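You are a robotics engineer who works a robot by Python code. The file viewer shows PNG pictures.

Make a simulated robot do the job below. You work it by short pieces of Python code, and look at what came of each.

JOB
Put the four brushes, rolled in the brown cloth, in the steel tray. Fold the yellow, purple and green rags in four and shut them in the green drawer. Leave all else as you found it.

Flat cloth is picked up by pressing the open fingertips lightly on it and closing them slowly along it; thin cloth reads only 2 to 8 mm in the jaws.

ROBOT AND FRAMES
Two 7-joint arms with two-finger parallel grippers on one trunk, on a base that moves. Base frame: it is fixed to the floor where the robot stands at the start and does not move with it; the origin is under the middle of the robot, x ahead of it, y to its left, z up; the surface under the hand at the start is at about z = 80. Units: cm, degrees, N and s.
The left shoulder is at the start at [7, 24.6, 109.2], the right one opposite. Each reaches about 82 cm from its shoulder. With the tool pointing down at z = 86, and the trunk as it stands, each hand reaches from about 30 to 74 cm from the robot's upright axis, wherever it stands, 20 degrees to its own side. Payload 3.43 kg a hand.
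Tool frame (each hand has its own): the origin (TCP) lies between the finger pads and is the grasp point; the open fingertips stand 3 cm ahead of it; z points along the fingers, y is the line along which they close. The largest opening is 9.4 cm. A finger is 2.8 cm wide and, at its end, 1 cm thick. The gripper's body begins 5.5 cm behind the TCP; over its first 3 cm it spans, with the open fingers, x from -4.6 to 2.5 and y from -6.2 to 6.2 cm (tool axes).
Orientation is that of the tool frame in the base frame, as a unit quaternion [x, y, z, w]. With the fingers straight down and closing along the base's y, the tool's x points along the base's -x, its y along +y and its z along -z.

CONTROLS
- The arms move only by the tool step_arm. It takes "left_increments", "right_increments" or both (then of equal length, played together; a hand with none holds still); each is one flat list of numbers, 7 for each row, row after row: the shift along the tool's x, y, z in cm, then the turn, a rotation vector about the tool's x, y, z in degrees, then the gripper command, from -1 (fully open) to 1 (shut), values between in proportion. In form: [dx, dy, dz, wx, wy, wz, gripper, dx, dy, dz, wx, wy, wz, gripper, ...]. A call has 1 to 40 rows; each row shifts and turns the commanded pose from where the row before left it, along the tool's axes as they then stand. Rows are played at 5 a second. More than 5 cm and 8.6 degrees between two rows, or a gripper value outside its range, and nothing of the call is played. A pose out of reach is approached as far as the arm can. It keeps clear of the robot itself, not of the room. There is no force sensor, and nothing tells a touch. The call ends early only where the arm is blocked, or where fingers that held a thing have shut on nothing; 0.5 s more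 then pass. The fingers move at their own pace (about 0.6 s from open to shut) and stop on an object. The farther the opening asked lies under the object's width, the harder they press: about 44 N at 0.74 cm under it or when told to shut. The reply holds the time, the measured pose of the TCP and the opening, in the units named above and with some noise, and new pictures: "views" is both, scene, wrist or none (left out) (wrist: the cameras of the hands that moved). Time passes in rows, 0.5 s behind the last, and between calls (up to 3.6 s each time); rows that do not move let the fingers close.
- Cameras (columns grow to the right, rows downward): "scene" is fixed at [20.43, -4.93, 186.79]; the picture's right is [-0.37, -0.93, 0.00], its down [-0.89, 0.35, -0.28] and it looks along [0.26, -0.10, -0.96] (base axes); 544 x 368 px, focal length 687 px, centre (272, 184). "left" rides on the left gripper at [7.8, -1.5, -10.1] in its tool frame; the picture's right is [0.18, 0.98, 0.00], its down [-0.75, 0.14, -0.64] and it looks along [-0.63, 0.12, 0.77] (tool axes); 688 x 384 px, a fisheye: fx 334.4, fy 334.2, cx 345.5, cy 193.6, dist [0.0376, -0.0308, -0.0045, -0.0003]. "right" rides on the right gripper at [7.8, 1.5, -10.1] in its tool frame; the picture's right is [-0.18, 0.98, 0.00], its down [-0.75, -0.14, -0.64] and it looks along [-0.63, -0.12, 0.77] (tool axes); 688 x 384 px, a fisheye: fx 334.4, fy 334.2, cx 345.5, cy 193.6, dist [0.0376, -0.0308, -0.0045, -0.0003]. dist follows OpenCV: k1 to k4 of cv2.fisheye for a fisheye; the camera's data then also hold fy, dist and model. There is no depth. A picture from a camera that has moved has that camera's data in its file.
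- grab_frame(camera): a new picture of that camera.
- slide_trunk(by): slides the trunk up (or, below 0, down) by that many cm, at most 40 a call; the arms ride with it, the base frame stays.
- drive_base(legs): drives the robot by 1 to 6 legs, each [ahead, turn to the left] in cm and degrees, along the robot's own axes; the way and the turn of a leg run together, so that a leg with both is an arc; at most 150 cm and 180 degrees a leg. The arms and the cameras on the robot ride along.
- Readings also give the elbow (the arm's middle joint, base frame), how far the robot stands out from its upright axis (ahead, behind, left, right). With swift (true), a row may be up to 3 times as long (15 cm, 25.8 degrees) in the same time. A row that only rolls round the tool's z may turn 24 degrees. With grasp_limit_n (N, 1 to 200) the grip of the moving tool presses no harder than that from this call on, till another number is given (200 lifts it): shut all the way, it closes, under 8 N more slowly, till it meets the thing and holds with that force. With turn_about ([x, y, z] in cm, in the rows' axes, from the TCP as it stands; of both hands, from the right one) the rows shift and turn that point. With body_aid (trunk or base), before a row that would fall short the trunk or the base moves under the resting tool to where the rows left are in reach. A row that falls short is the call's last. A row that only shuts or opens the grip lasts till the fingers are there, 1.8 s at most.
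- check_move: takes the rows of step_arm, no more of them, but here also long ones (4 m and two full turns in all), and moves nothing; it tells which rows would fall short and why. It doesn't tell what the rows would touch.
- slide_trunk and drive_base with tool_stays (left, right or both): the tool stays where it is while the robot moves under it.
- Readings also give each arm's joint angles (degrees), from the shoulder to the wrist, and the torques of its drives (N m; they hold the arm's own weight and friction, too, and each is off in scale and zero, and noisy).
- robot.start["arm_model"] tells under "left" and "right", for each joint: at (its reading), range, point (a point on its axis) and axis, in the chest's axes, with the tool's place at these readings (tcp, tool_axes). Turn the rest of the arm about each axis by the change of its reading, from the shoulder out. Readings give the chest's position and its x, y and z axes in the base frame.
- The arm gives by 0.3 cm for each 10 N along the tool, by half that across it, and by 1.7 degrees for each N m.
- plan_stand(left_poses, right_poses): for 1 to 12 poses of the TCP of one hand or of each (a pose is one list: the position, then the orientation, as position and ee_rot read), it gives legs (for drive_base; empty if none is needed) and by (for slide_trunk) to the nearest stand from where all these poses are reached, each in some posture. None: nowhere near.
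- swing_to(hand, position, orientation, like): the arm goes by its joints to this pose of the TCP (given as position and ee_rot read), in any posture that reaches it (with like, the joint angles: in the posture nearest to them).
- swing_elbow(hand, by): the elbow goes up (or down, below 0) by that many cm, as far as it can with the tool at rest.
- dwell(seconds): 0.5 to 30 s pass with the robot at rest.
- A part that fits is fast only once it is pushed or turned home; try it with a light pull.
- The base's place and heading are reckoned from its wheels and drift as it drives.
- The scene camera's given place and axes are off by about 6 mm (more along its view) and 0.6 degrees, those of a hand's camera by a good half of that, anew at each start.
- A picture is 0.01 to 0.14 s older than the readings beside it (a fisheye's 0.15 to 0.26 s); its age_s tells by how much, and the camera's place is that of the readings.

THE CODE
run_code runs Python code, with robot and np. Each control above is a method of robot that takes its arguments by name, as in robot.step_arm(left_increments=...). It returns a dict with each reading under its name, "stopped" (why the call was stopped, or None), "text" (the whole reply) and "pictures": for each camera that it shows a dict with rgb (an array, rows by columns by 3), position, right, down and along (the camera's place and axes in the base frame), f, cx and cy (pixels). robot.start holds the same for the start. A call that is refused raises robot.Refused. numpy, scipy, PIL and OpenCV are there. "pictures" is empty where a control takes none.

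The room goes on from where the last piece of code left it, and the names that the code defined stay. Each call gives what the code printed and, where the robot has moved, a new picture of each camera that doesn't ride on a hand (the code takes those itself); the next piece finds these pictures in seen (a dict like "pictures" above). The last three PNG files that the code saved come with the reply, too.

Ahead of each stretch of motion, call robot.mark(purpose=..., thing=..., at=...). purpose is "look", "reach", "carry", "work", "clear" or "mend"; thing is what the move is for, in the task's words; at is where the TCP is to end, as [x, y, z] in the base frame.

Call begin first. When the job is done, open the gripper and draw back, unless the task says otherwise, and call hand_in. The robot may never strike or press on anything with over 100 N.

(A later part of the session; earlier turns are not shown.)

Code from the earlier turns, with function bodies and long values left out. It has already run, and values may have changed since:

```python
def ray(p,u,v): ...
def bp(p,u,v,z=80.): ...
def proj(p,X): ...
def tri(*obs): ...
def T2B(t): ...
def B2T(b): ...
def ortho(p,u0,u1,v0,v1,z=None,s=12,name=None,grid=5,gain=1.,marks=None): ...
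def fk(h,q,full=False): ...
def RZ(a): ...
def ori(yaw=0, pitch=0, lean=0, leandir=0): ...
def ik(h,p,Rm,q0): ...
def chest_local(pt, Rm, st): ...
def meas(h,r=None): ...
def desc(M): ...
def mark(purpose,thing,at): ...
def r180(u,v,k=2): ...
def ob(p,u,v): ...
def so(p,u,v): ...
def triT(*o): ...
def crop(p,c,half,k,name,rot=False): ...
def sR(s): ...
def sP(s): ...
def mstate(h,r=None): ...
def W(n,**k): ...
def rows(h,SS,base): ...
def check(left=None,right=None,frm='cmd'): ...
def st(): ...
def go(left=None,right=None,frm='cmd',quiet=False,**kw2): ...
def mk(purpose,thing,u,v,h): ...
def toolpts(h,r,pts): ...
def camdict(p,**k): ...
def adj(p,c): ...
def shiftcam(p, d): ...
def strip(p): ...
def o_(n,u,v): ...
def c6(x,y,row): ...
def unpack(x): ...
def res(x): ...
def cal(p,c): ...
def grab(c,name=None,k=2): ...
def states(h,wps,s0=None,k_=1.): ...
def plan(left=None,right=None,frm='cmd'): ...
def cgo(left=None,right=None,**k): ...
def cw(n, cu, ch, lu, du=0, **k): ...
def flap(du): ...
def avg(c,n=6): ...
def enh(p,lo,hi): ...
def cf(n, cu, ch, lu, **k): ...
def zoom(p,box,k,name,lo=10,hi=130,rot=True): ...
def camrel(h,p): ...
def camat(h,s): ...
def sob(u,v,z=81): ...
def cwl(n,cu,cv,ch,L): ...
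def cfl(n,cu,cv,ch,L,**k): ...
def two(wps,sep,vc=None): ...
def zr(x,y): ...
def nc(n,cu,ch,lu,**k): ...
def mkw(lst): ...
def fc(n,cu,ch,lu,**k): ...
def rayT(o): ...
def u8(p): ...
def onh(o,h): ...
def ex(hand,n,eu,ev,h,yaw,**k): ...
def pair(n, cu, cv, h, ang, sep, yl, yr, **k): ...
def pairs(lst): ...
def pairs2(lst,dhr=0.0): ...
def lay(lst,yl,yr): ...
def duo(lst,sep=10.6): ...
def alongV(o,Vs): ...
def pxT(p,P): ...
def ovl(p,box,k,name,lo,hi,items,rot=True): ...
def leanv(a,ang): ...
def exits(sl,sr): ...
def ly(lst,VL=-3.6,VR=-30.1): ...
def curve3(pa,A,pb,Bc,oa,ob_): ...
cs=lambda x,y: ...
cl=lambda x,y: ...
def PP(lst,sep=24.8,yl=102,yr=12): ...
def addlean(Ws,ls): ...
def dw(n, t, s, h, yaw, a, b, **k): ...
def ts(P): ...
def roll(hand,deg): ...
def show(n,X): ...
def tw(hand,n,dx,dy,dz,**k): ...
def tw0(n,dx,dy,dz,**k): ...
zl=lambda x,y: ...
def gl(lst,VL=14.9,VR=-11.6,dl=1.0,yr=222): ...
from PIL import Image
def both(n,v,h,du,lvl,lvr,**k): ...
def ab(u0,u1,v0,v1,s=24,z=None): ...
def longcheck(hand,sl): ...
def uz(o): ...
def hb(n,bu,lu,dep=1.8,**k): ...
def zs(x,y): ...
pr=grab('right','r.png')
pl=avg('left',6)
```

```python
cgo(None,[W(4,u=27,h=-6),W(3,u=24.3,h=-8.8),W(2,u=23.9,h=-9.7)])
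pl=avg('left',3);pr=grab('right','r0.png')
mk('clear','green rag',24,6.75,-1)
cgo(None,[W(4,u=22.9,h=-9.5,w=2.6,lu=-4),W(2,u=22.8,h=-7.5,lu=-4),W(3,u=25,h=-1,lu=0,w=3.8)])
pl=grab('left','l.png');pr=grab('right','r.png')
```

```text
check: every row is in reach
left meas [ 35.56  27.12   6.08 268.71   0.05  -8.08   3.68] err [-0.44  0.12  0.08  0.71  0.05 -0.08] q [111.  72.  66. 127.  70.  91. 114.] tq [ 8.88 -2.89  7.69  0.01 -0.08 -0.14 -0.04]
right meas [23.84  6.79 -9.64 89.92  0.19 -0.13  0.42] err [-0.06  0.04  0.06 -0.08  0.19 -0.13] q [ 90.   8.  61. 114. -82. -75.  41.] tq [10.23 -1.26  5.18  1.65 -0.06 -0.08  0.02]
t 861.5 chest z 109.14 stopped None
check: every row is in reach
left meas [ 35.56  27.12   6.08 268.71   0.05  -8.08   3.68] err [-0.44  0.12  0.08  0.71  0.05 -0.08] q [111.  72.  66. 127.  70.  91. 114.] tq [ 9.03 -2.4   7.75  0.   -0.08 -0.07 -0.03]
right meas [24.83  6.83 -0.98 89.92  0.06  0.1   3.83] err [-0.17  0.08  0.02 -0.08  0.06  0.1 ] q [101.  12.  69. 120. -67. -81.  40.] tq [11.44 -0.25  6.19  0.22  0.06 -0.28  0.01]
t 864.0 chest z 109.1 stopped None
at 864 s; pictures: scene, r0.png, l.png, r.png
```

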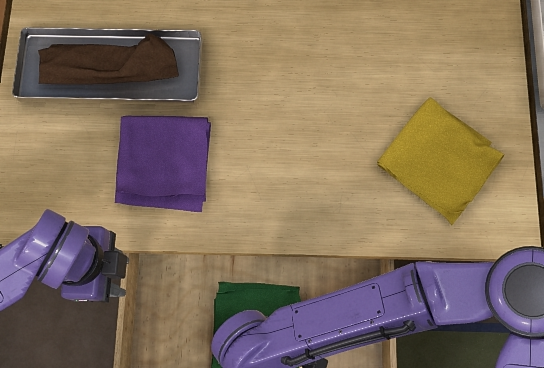

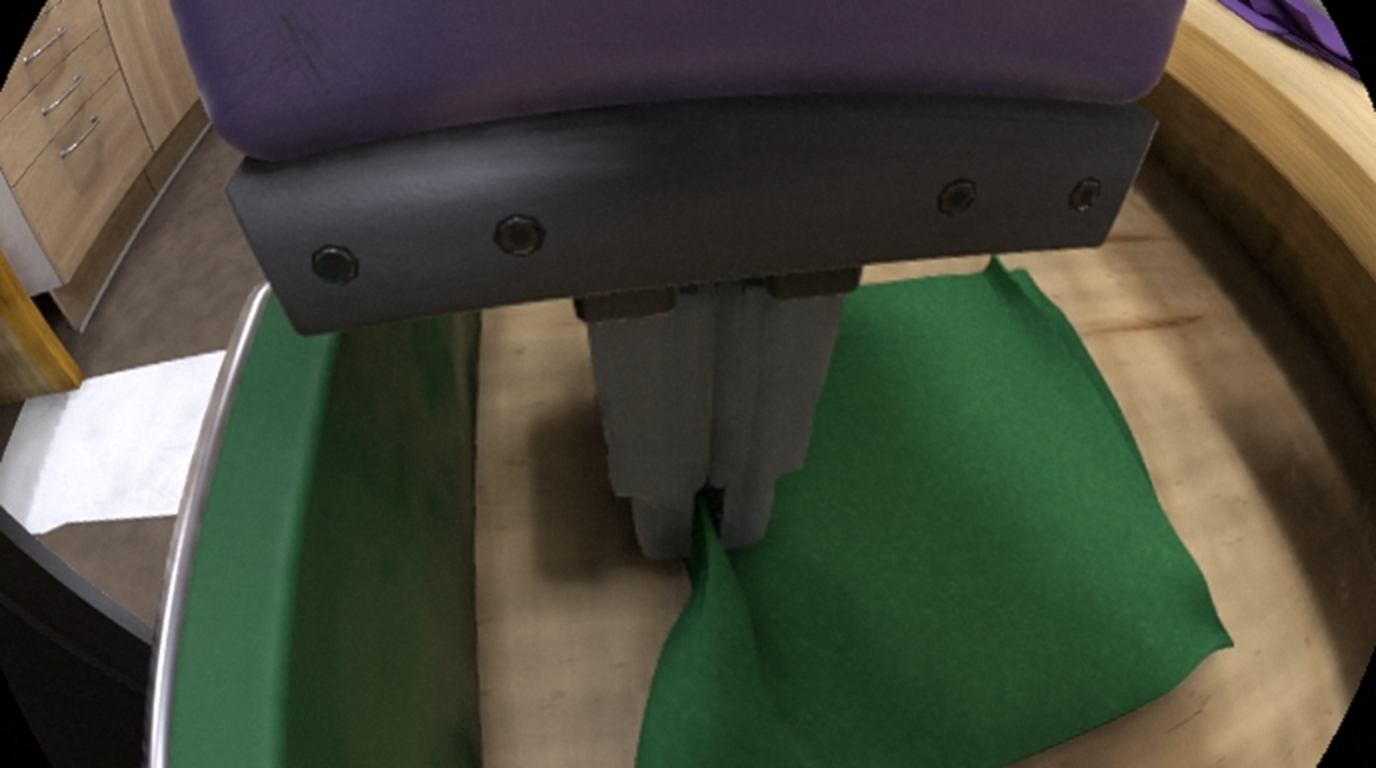

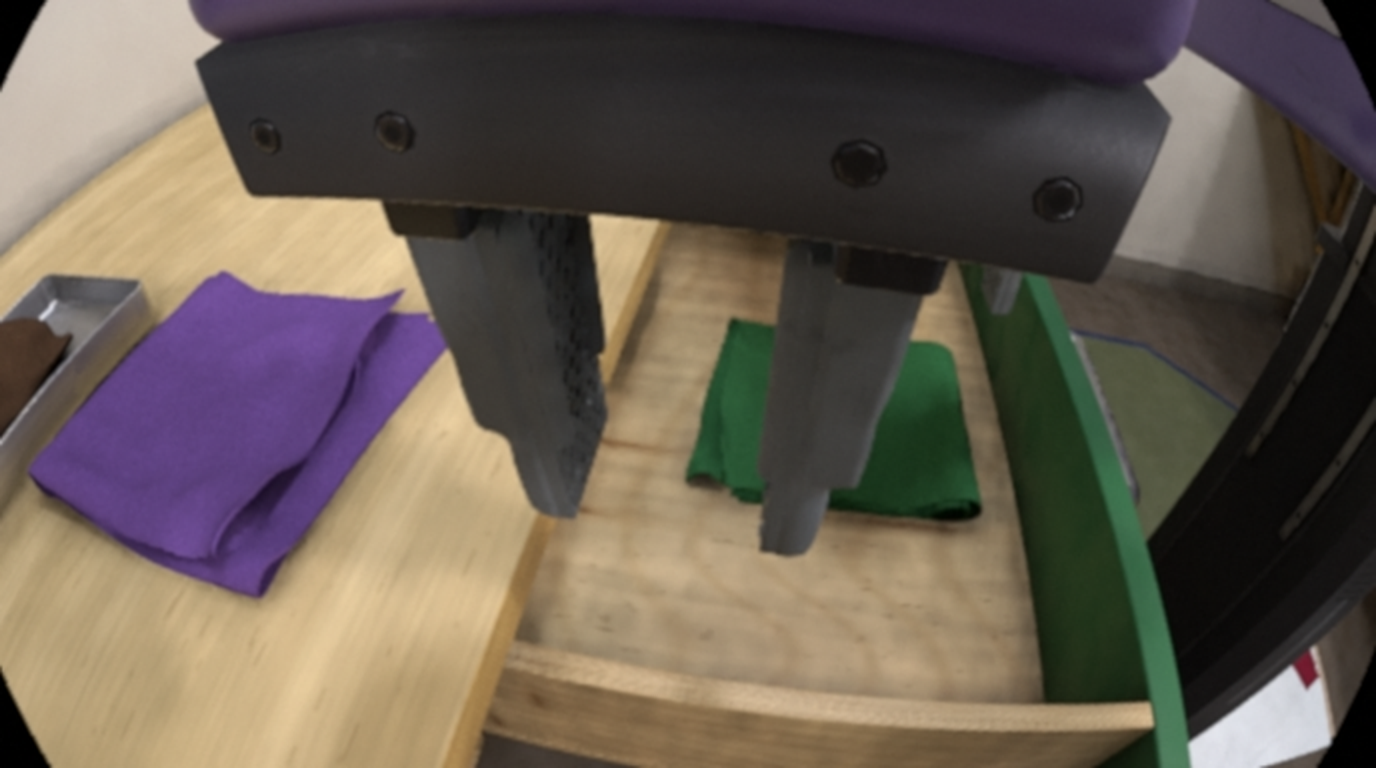

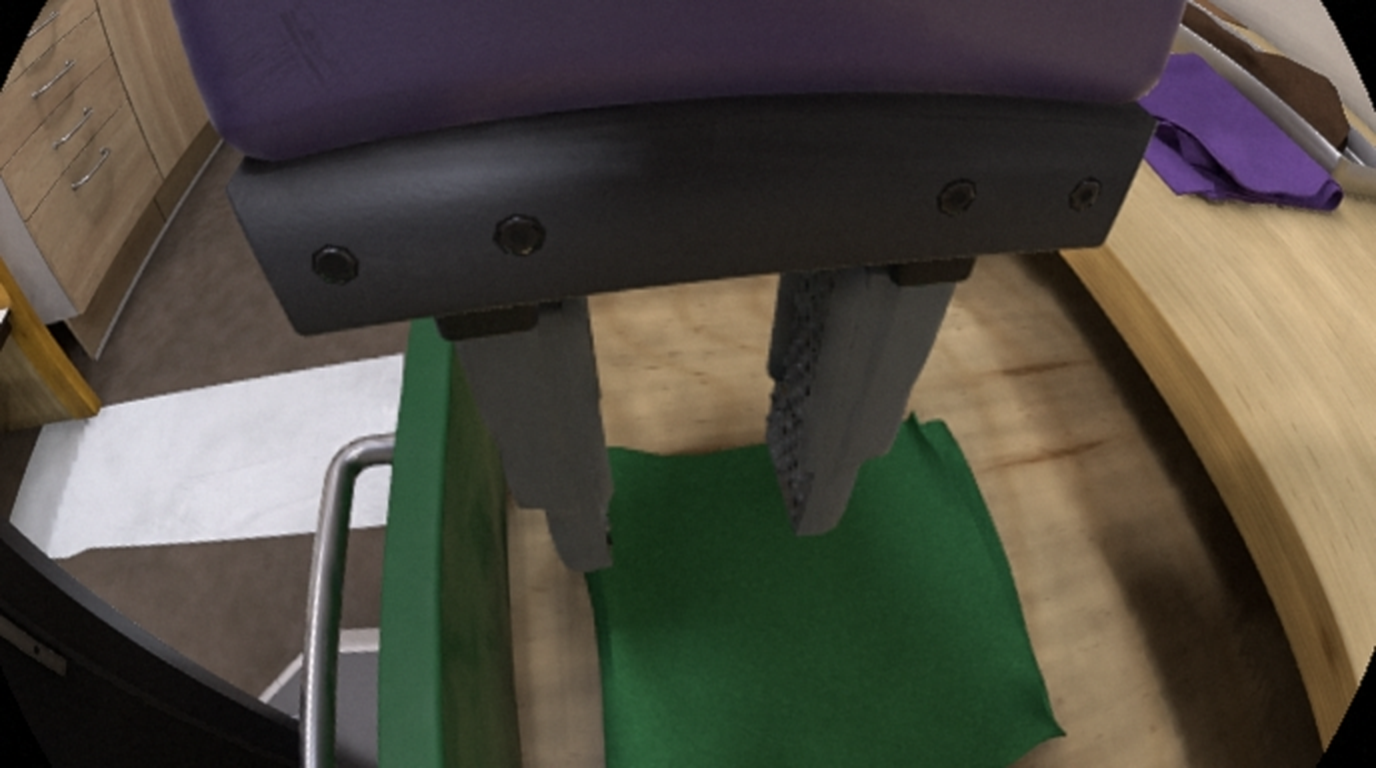

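```python
mk('reach','purple rag and yellow rag',62.6,22.6,4.5)
L=[W(8,u=52,v=24,h=7,lv=-3,yaw=269),W(9,u=62.5,v=22.6,h=4.5,lu=1,lv=0,yaw=269.5,w=3.4)]
nY=np.array([0.592,0.806]); cY=np.array([61.85,-16.85])
p=cY-1.1*nY
R=[W(3,u=29,v=4,h=4,yaw=70),W(7,u=47,v=-9,h=7,yaw=15),W(7,u=p[0],v=p[1],h=3.5,yaw=-36.3,**leanv(2,233.7),w=3.8)]
cgo(L,R)
pl=grab('left','l.png');pr=grab('right','r.png')
ortho(enh(pl,0,220),46,72,10,36,s=24,grid=2,name='a.png',z=80.7)
ortho(enh(pr,0,255),46,72,-35,-9,s=24,grid=2,name='b.png',z=80.7)
Image.fromarray(np.hstack([np.array(Image.open('a.png')),np.array(Image.open('b.png'))])).save('ab.png')
Image.open('l.png').save('l.png');Image.open('r.png').save('r.png')
```

```text
check: every row is in reach
left meas [ 62.15  22.98   4.61 269.92   1.02  -0.13   3.38] err [-0.35  0.38  0.11  0.42  0.02 -0.13] q [97. 18. 68. 46. 80. 95. 86.] tq [17.09 -0.06  5.86 -1.61 -0.21 -0.14  0.02]
right meas [ 61.11 -17.77   3.63 -36.47  -0.97  -1.38   3.83] err [-0.09 -0.03  0.13 -0.17  0.21  0.23] q [102.  17.  52.  47. -32. -90.  85.] tq [18.75 -0.69  3.21 -3.13 -0.11 -0.17  0.01]
t 868.3 chest z 109.1 stopped None
at 868 s; pictures: scene, ab.png, l.png, r.png
```

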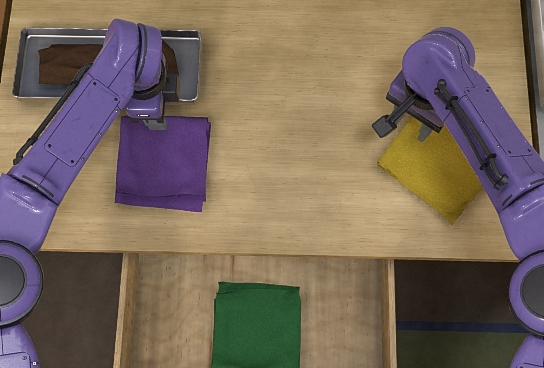

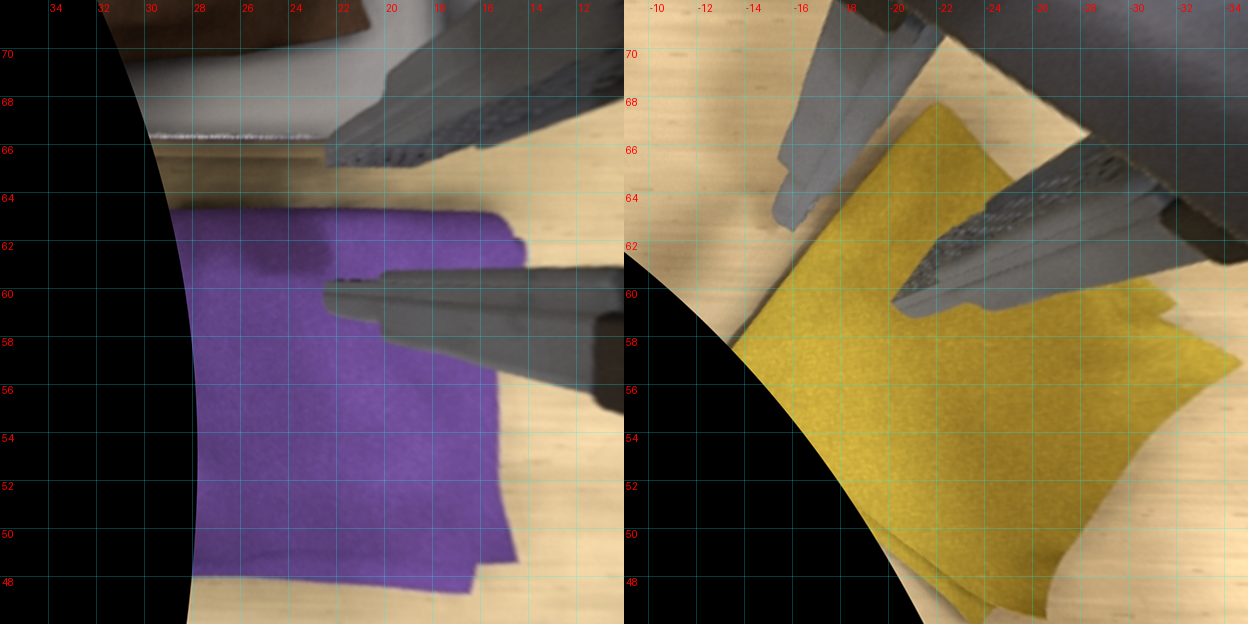

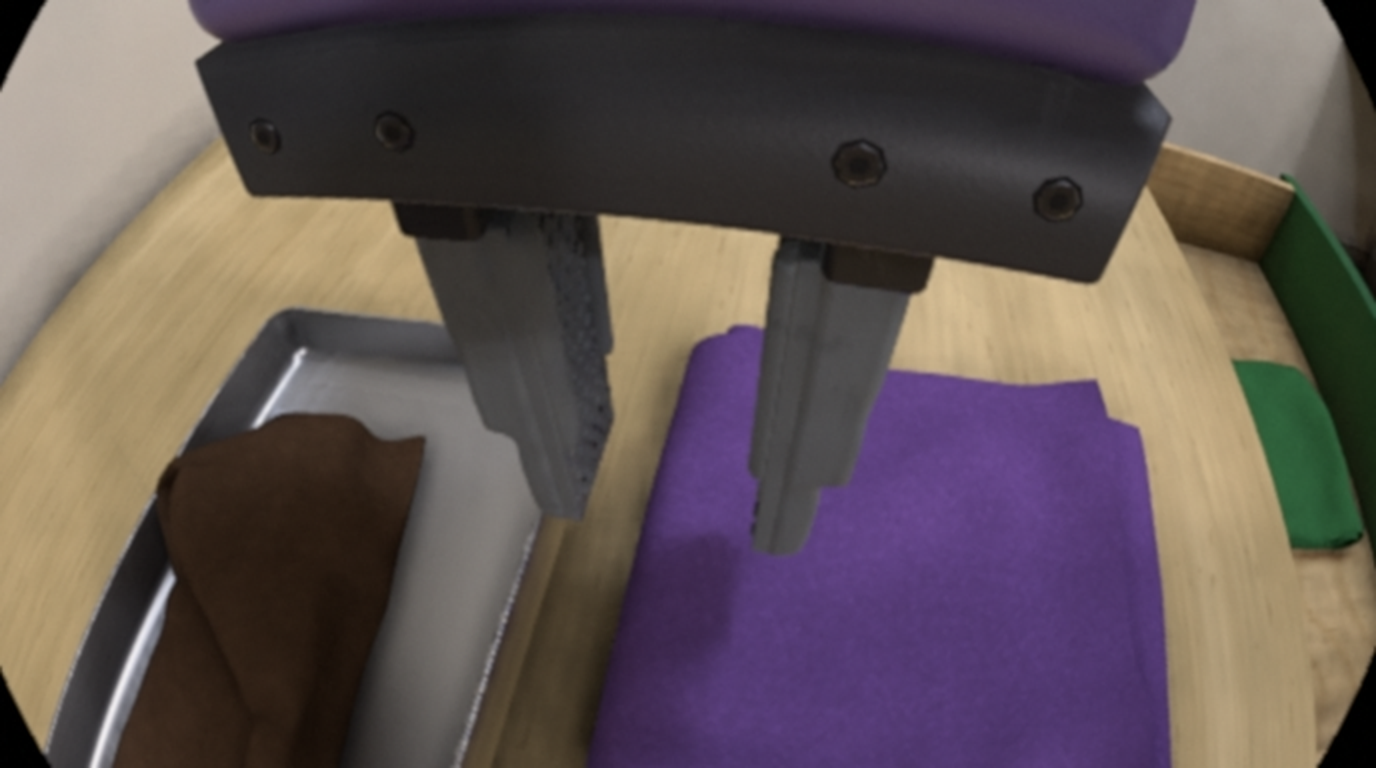

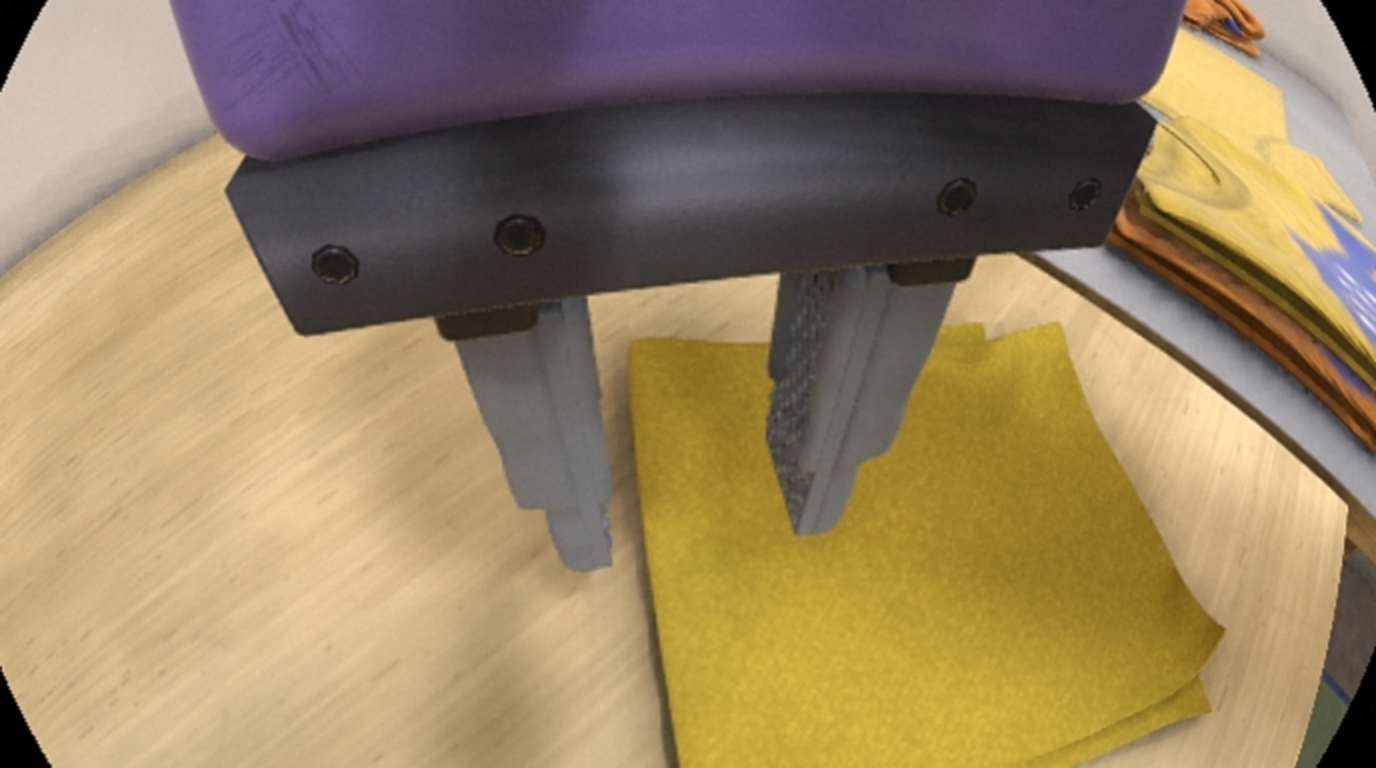

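```python
mk('reach','purple rag and yellow rag',61,22.4,0.1)
p0=np.array([61.2,-17.74])+0.3*np.array([0.79,-0.61]); p1=p0-1.5*nY; p2=p0-3.2*nY
L=[W(4,u=62.4,v=22.3,h=0.12,lu=1.5,w=3.1),W(1),W(7,u=61.1,h=0.05,lu=0,w=0),W(2)]
R=[W(4,u=p0[0],v=p0[1],h=0.12),W(1),W(7,u=p1[0],v=p1[1],h=0.05,w=0),W(2)]
cgo(L,R,grasp_limit_n=15)
mk('carry','purple rag and yellow rag',59.5,22.3,8)
cgo([W(6,u=59.4,h=8)],[W(6,u=p2[0],v=p2[1],h=8,lu=0,lv=0)])
pl=grab('left','l.png');pr=grab('right','r.png')
```

```text
check: every row is in reach
left meas [ 60.78  22.63   0.54 270.08   0.38  -0.25   0.85] err [-0.32  0.33  0.49  0.58  0.38 -0.25] q [94. 19. 68. 50. 80. 90. 91.] tq [13.45  0.52  4.35 -0.7  -0.04  0.16 -0.02]
right meas [ 60.41 -19.16   0.28 -36.47  -1.1   -1.48   0.96] err [-0.14 -0.03  0.23 -0.17  0.08  0.13] q [ 99.  19.  53.  49. -36. -86.  84.] tq [17.28 -1.41  3.46 -3.12  0.06 -0.27 -0.02]
t 871.7 chest z 109.03 stopped None
check: every row is in reach
left meas [ 58.99  22.66   8.12 269.92  -0.13  -0.19   0.5 ] err [-0.41  0.36  0.12  0.42 -0.13 -0.19] q [103.  24.  67.  60.  79.  98.  92.] tq [17.11  0.56  7.09 -1.56 -0.11  0.06 -0.02]
right meas [ 59.43 -20.51   8.08 -36.42   0.     0.     0.95] err [-0.11 -0.01  0.08 -0.12  0.    0.  ] q [109.  26.  54.  59. -33. -92.  88.] tq [17.86 -1.17  4.71 -3.2   0.09 -0.26 -0.07]
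t 873.4 chest z 109.08 stopped None
at 873 s; pictures: scene, l.png, r.png
```

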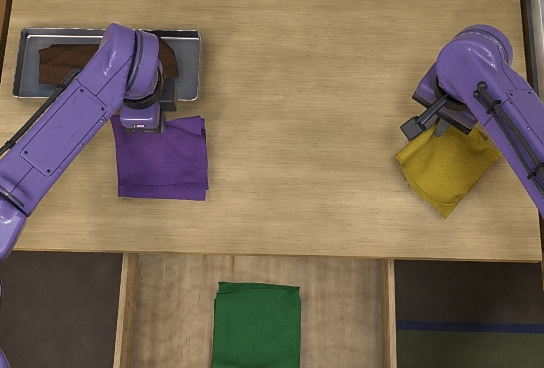

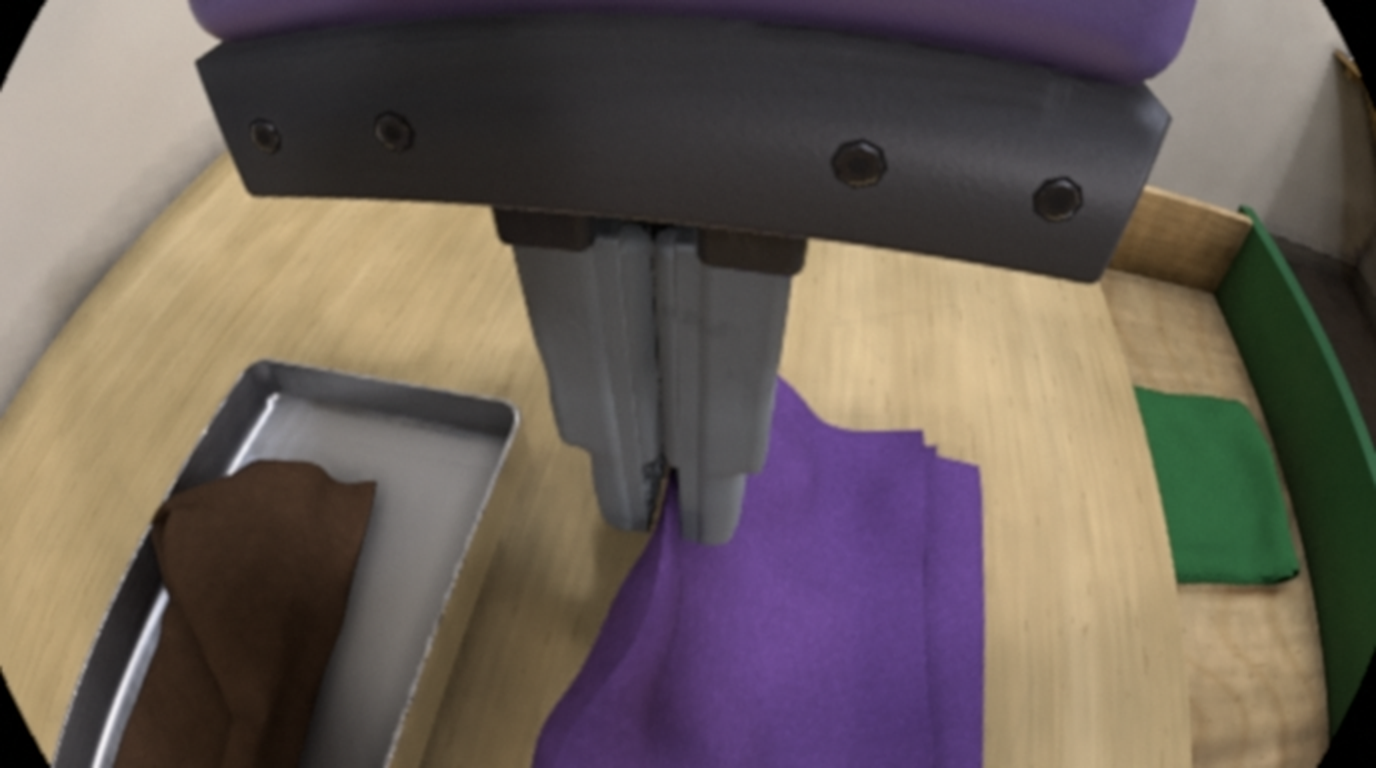

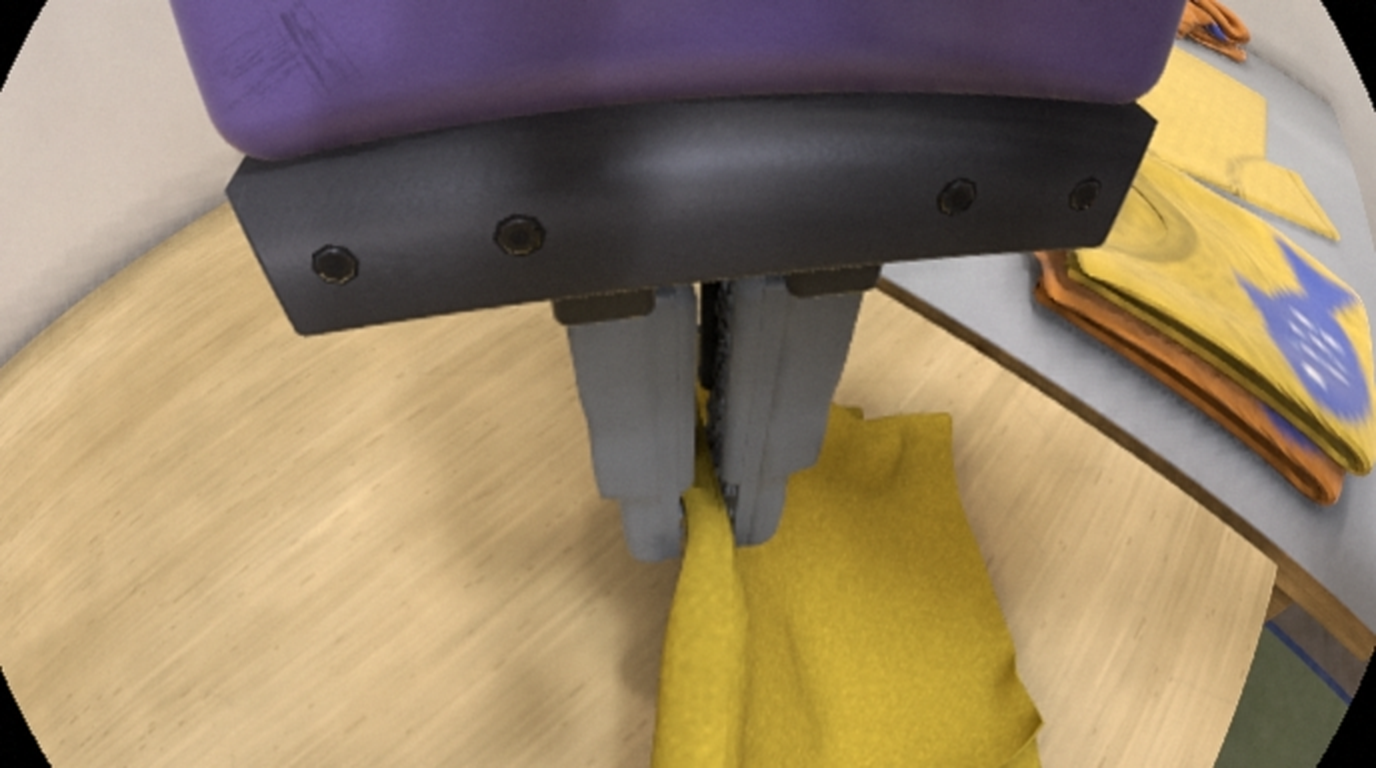

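```python
mk('carry','purple rag and yellow rag',33,18.8,9)
L=[W(5,u=57,v=22.2,h=17.5,yaw=262),W(17,u=40,v=19,h=18,yaw=122),W(5,u=34,v=18.6,h=16,yaw=90),W(5,u=33.5,v=18.8,h=8)]
R=[W(5,u=57.5,v=-22,h=17.5,yaw=-30),W(17,u=39,v=-9,h=18,yaw=72),W(5,u=34,v=-5.3,h=16,yaw=90),W(5,u=33.5,v=-5.3,h=8)]
cgo(L,R)
pl=grab('left','l.png');pr=grab('right','r.png')
ps=avg('scene',4); zoom(ps,(220,440,840,736),4,'z.png',0,255,False)
```

```text
check: every row is in reach
left meas [33.13 18.93  8.09 90.74  0.13 -0.22  0.46] err [-0.37  0.13  0.09  0.74  0.13 -0.22] q [121.  50.  61. 129.  76.  89. -43.] tq [ 9.65 -2.21  7.08 -0.98 -0.23 -0.14 -0.01]
right meas [33.33 -5.24  8.06 89.92  0.16  0.03  0.91] err [-0.17  0.06  0.06 -0.08  0.16  0.03] q [106.  41.  77. 124. -52. -97.  21.] tq [11.18 -0.59  5.79 -0.3  -0.11 -0.12 -0.07]
t 881.8 chest z 109.11 stopped None
at 885 s; pictures: scene, l.png, r.png, z.png
```

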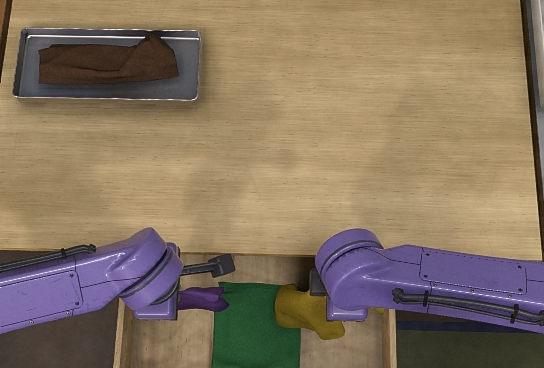

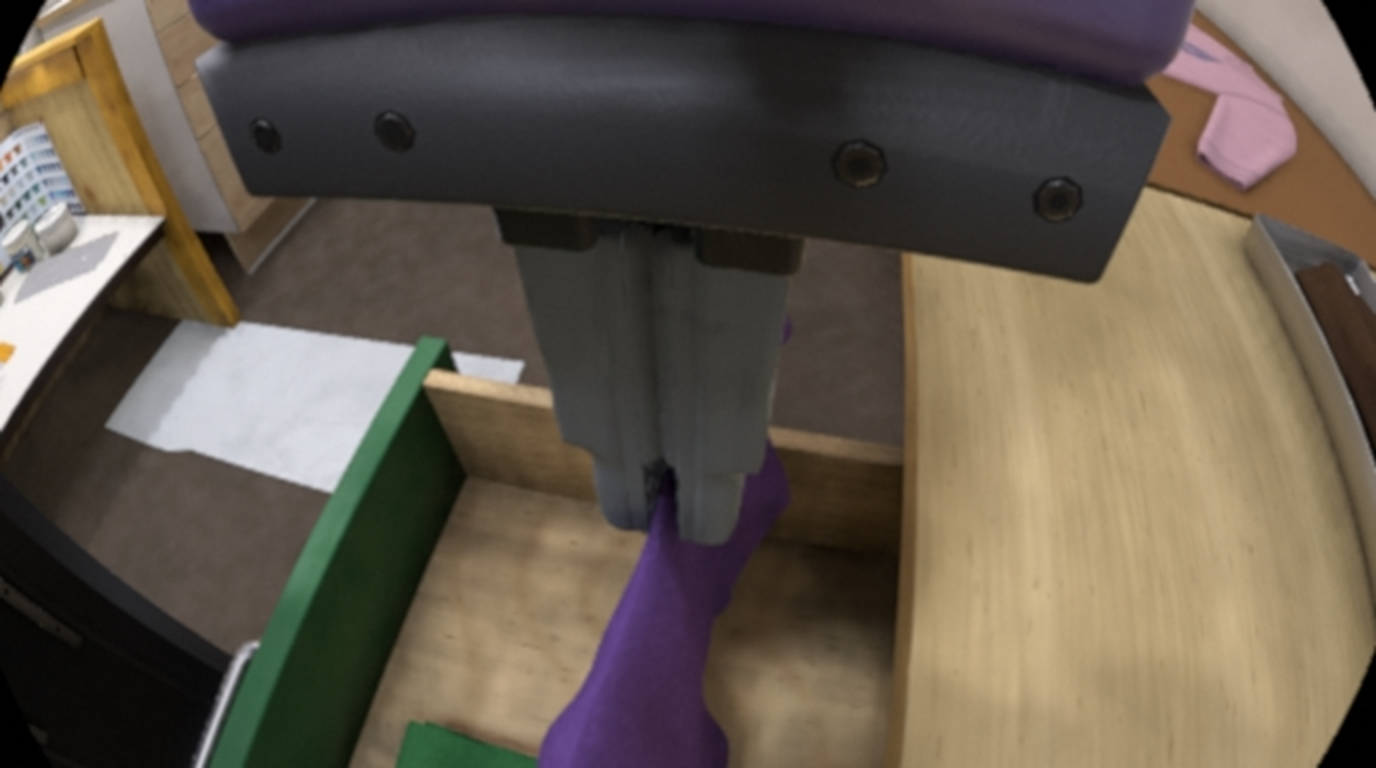

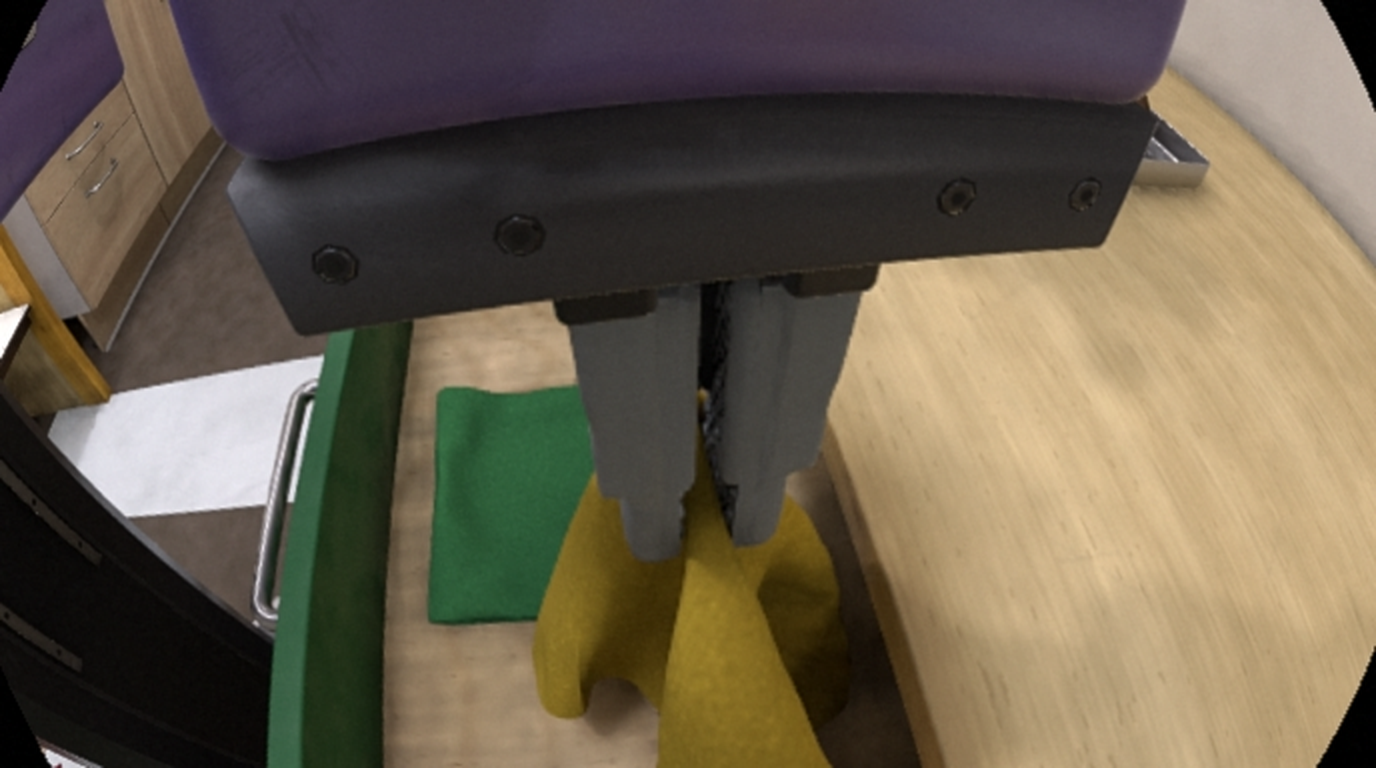

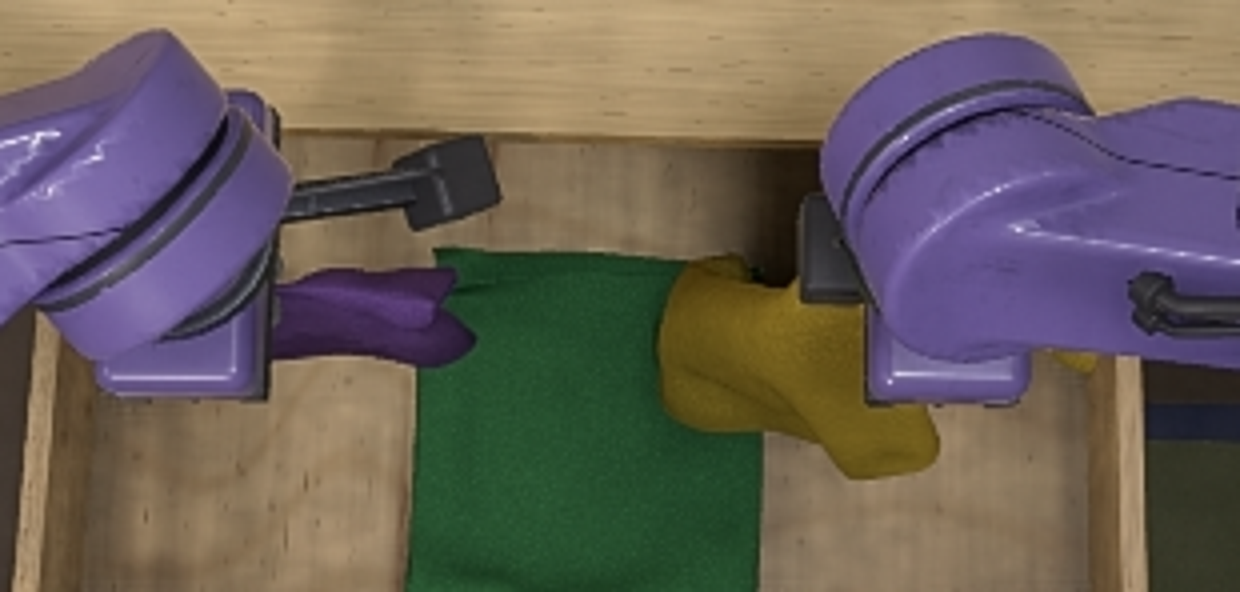

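```python
ps=avg('scene',10); zoom(ps,(520,530,800,710),9,'z.png',0,200,False)
pr=avg('right',4); zoom(pr,(480,380,920,768),5,'z2.png',0,200,True)
zoom(ps,(320,530,480,650),12,'z3.png',0,150,False)
```

```text
at 885 s; pictures: z.png, z2.png, z3.png
```

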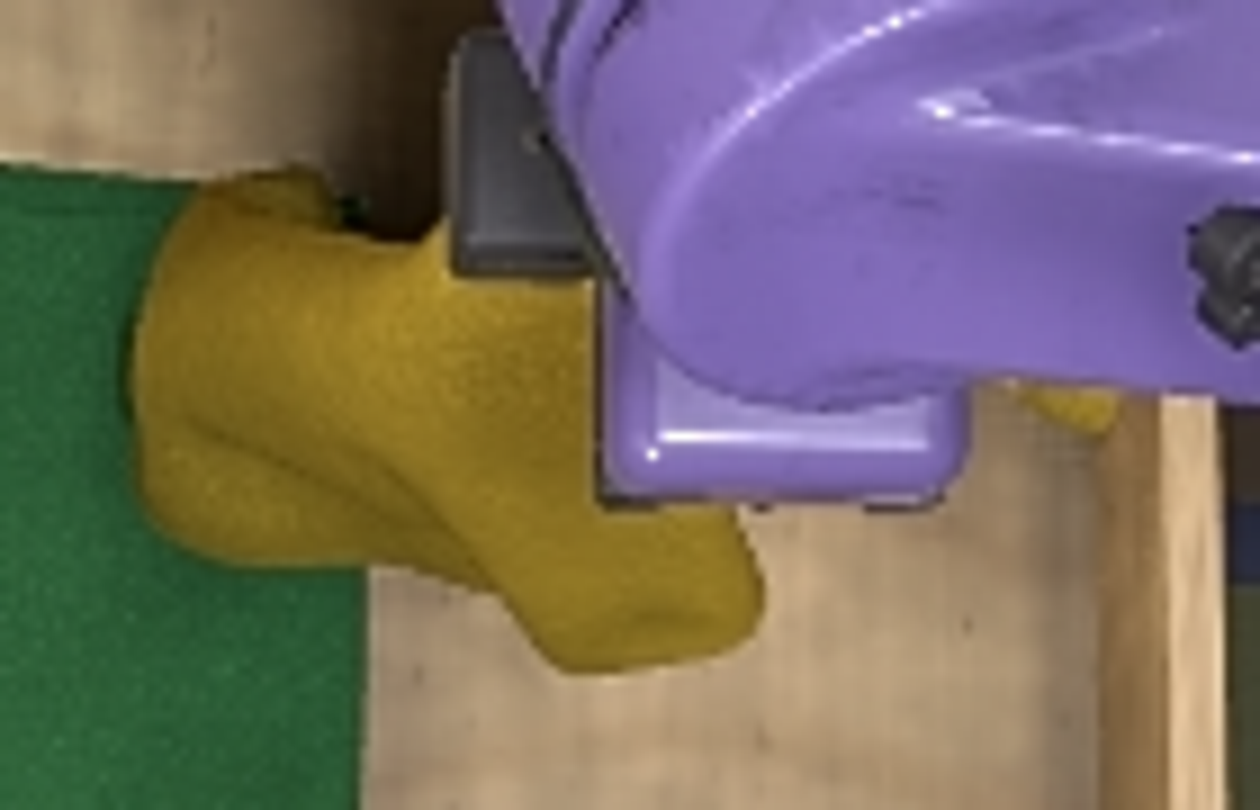

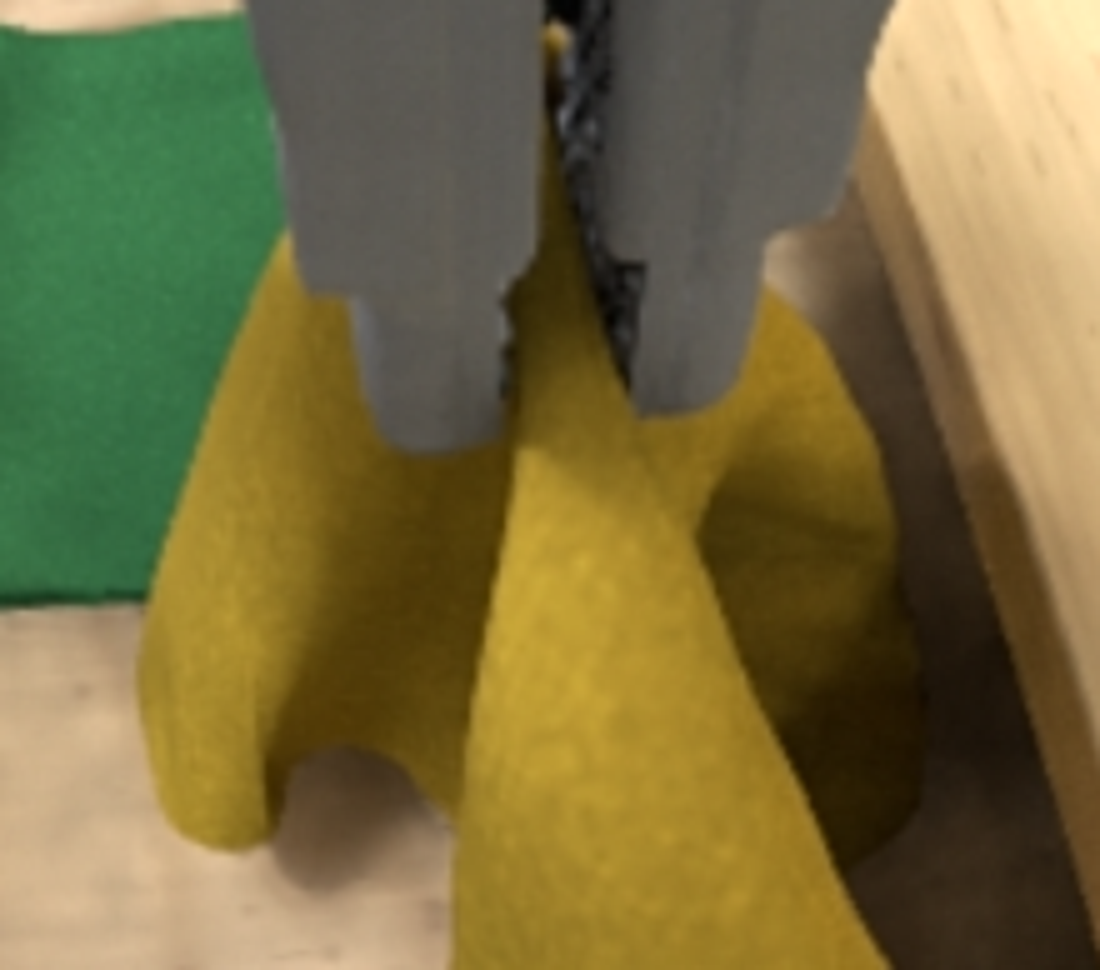

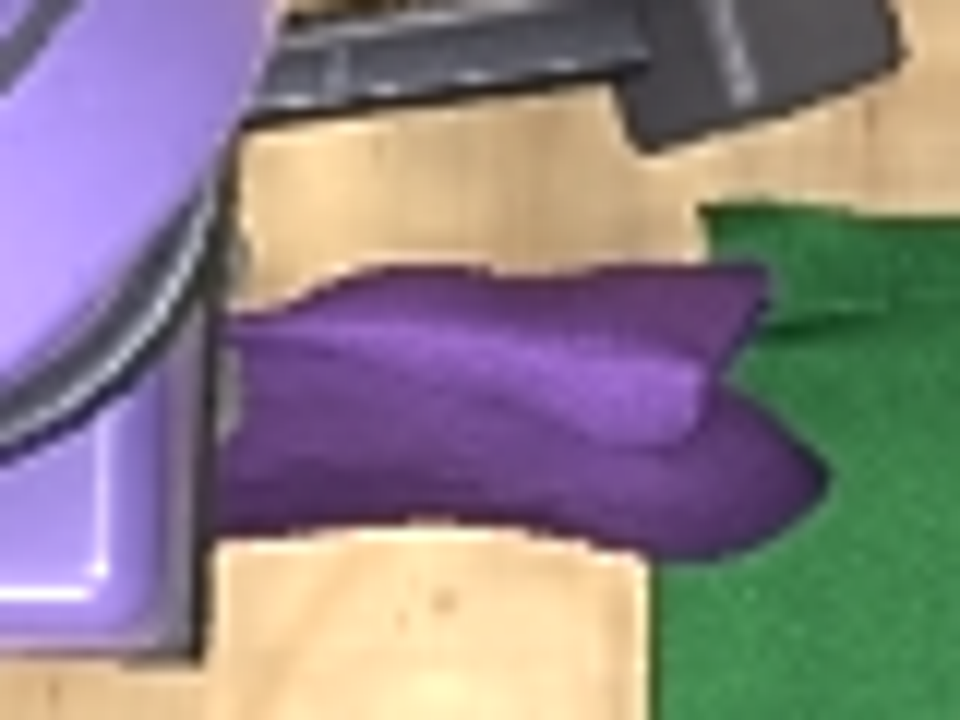

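```python
mk('carry','purple rag and yellow rag',31.5,20.1,-1.3)
L=[W(5,u=38.3,v=19.9,h=5.0),W(4,u=35.2,v=20.1,h=2.4),W(4,u=31.5,h=-1.0)]
R=[W(4,u=35,v=-6,h=17),W(7,u=59,v=-6.8,h=17),W(3,u=57.5,h=13.3),W(3,u=52.5,h=10),W(5,u=43,h=4.5)]
cgo(L,R)
pl=grab('left','l.png');pr=grab('right','r.png')
ps=avg('scene',4); zoom(ps,(220,300,840,736),4,'z.png',0,255,False)
```

```text
check: every row is in reach
left meas [31.12 20.17 -0.93 90.74  0.13 -0.22  0.46] err [-0.38  0.07  0.07  0.74  0.13 -0.22] q [110.  52.  54. 132.  64.  79. -34.] tq [ 9.96 -1.3   6.93  0.32 -0.24 -0.08 -0.02]
right meas [42.93 -6.82  4.6  89.76  0.22  0.13  0.83] err [-0.07 -0.02  0.1  -0.24  0.22  0.13] q [ 98.  37.  77. 104. -57. -96.   6.] tq [13.31 -0.42  6.69  0.18  0.06 -0.16  0.02]
t 889.7 chest z 109.11 stopped None
at 890 s; pictures: scene, l.png, r.png, z.png
```

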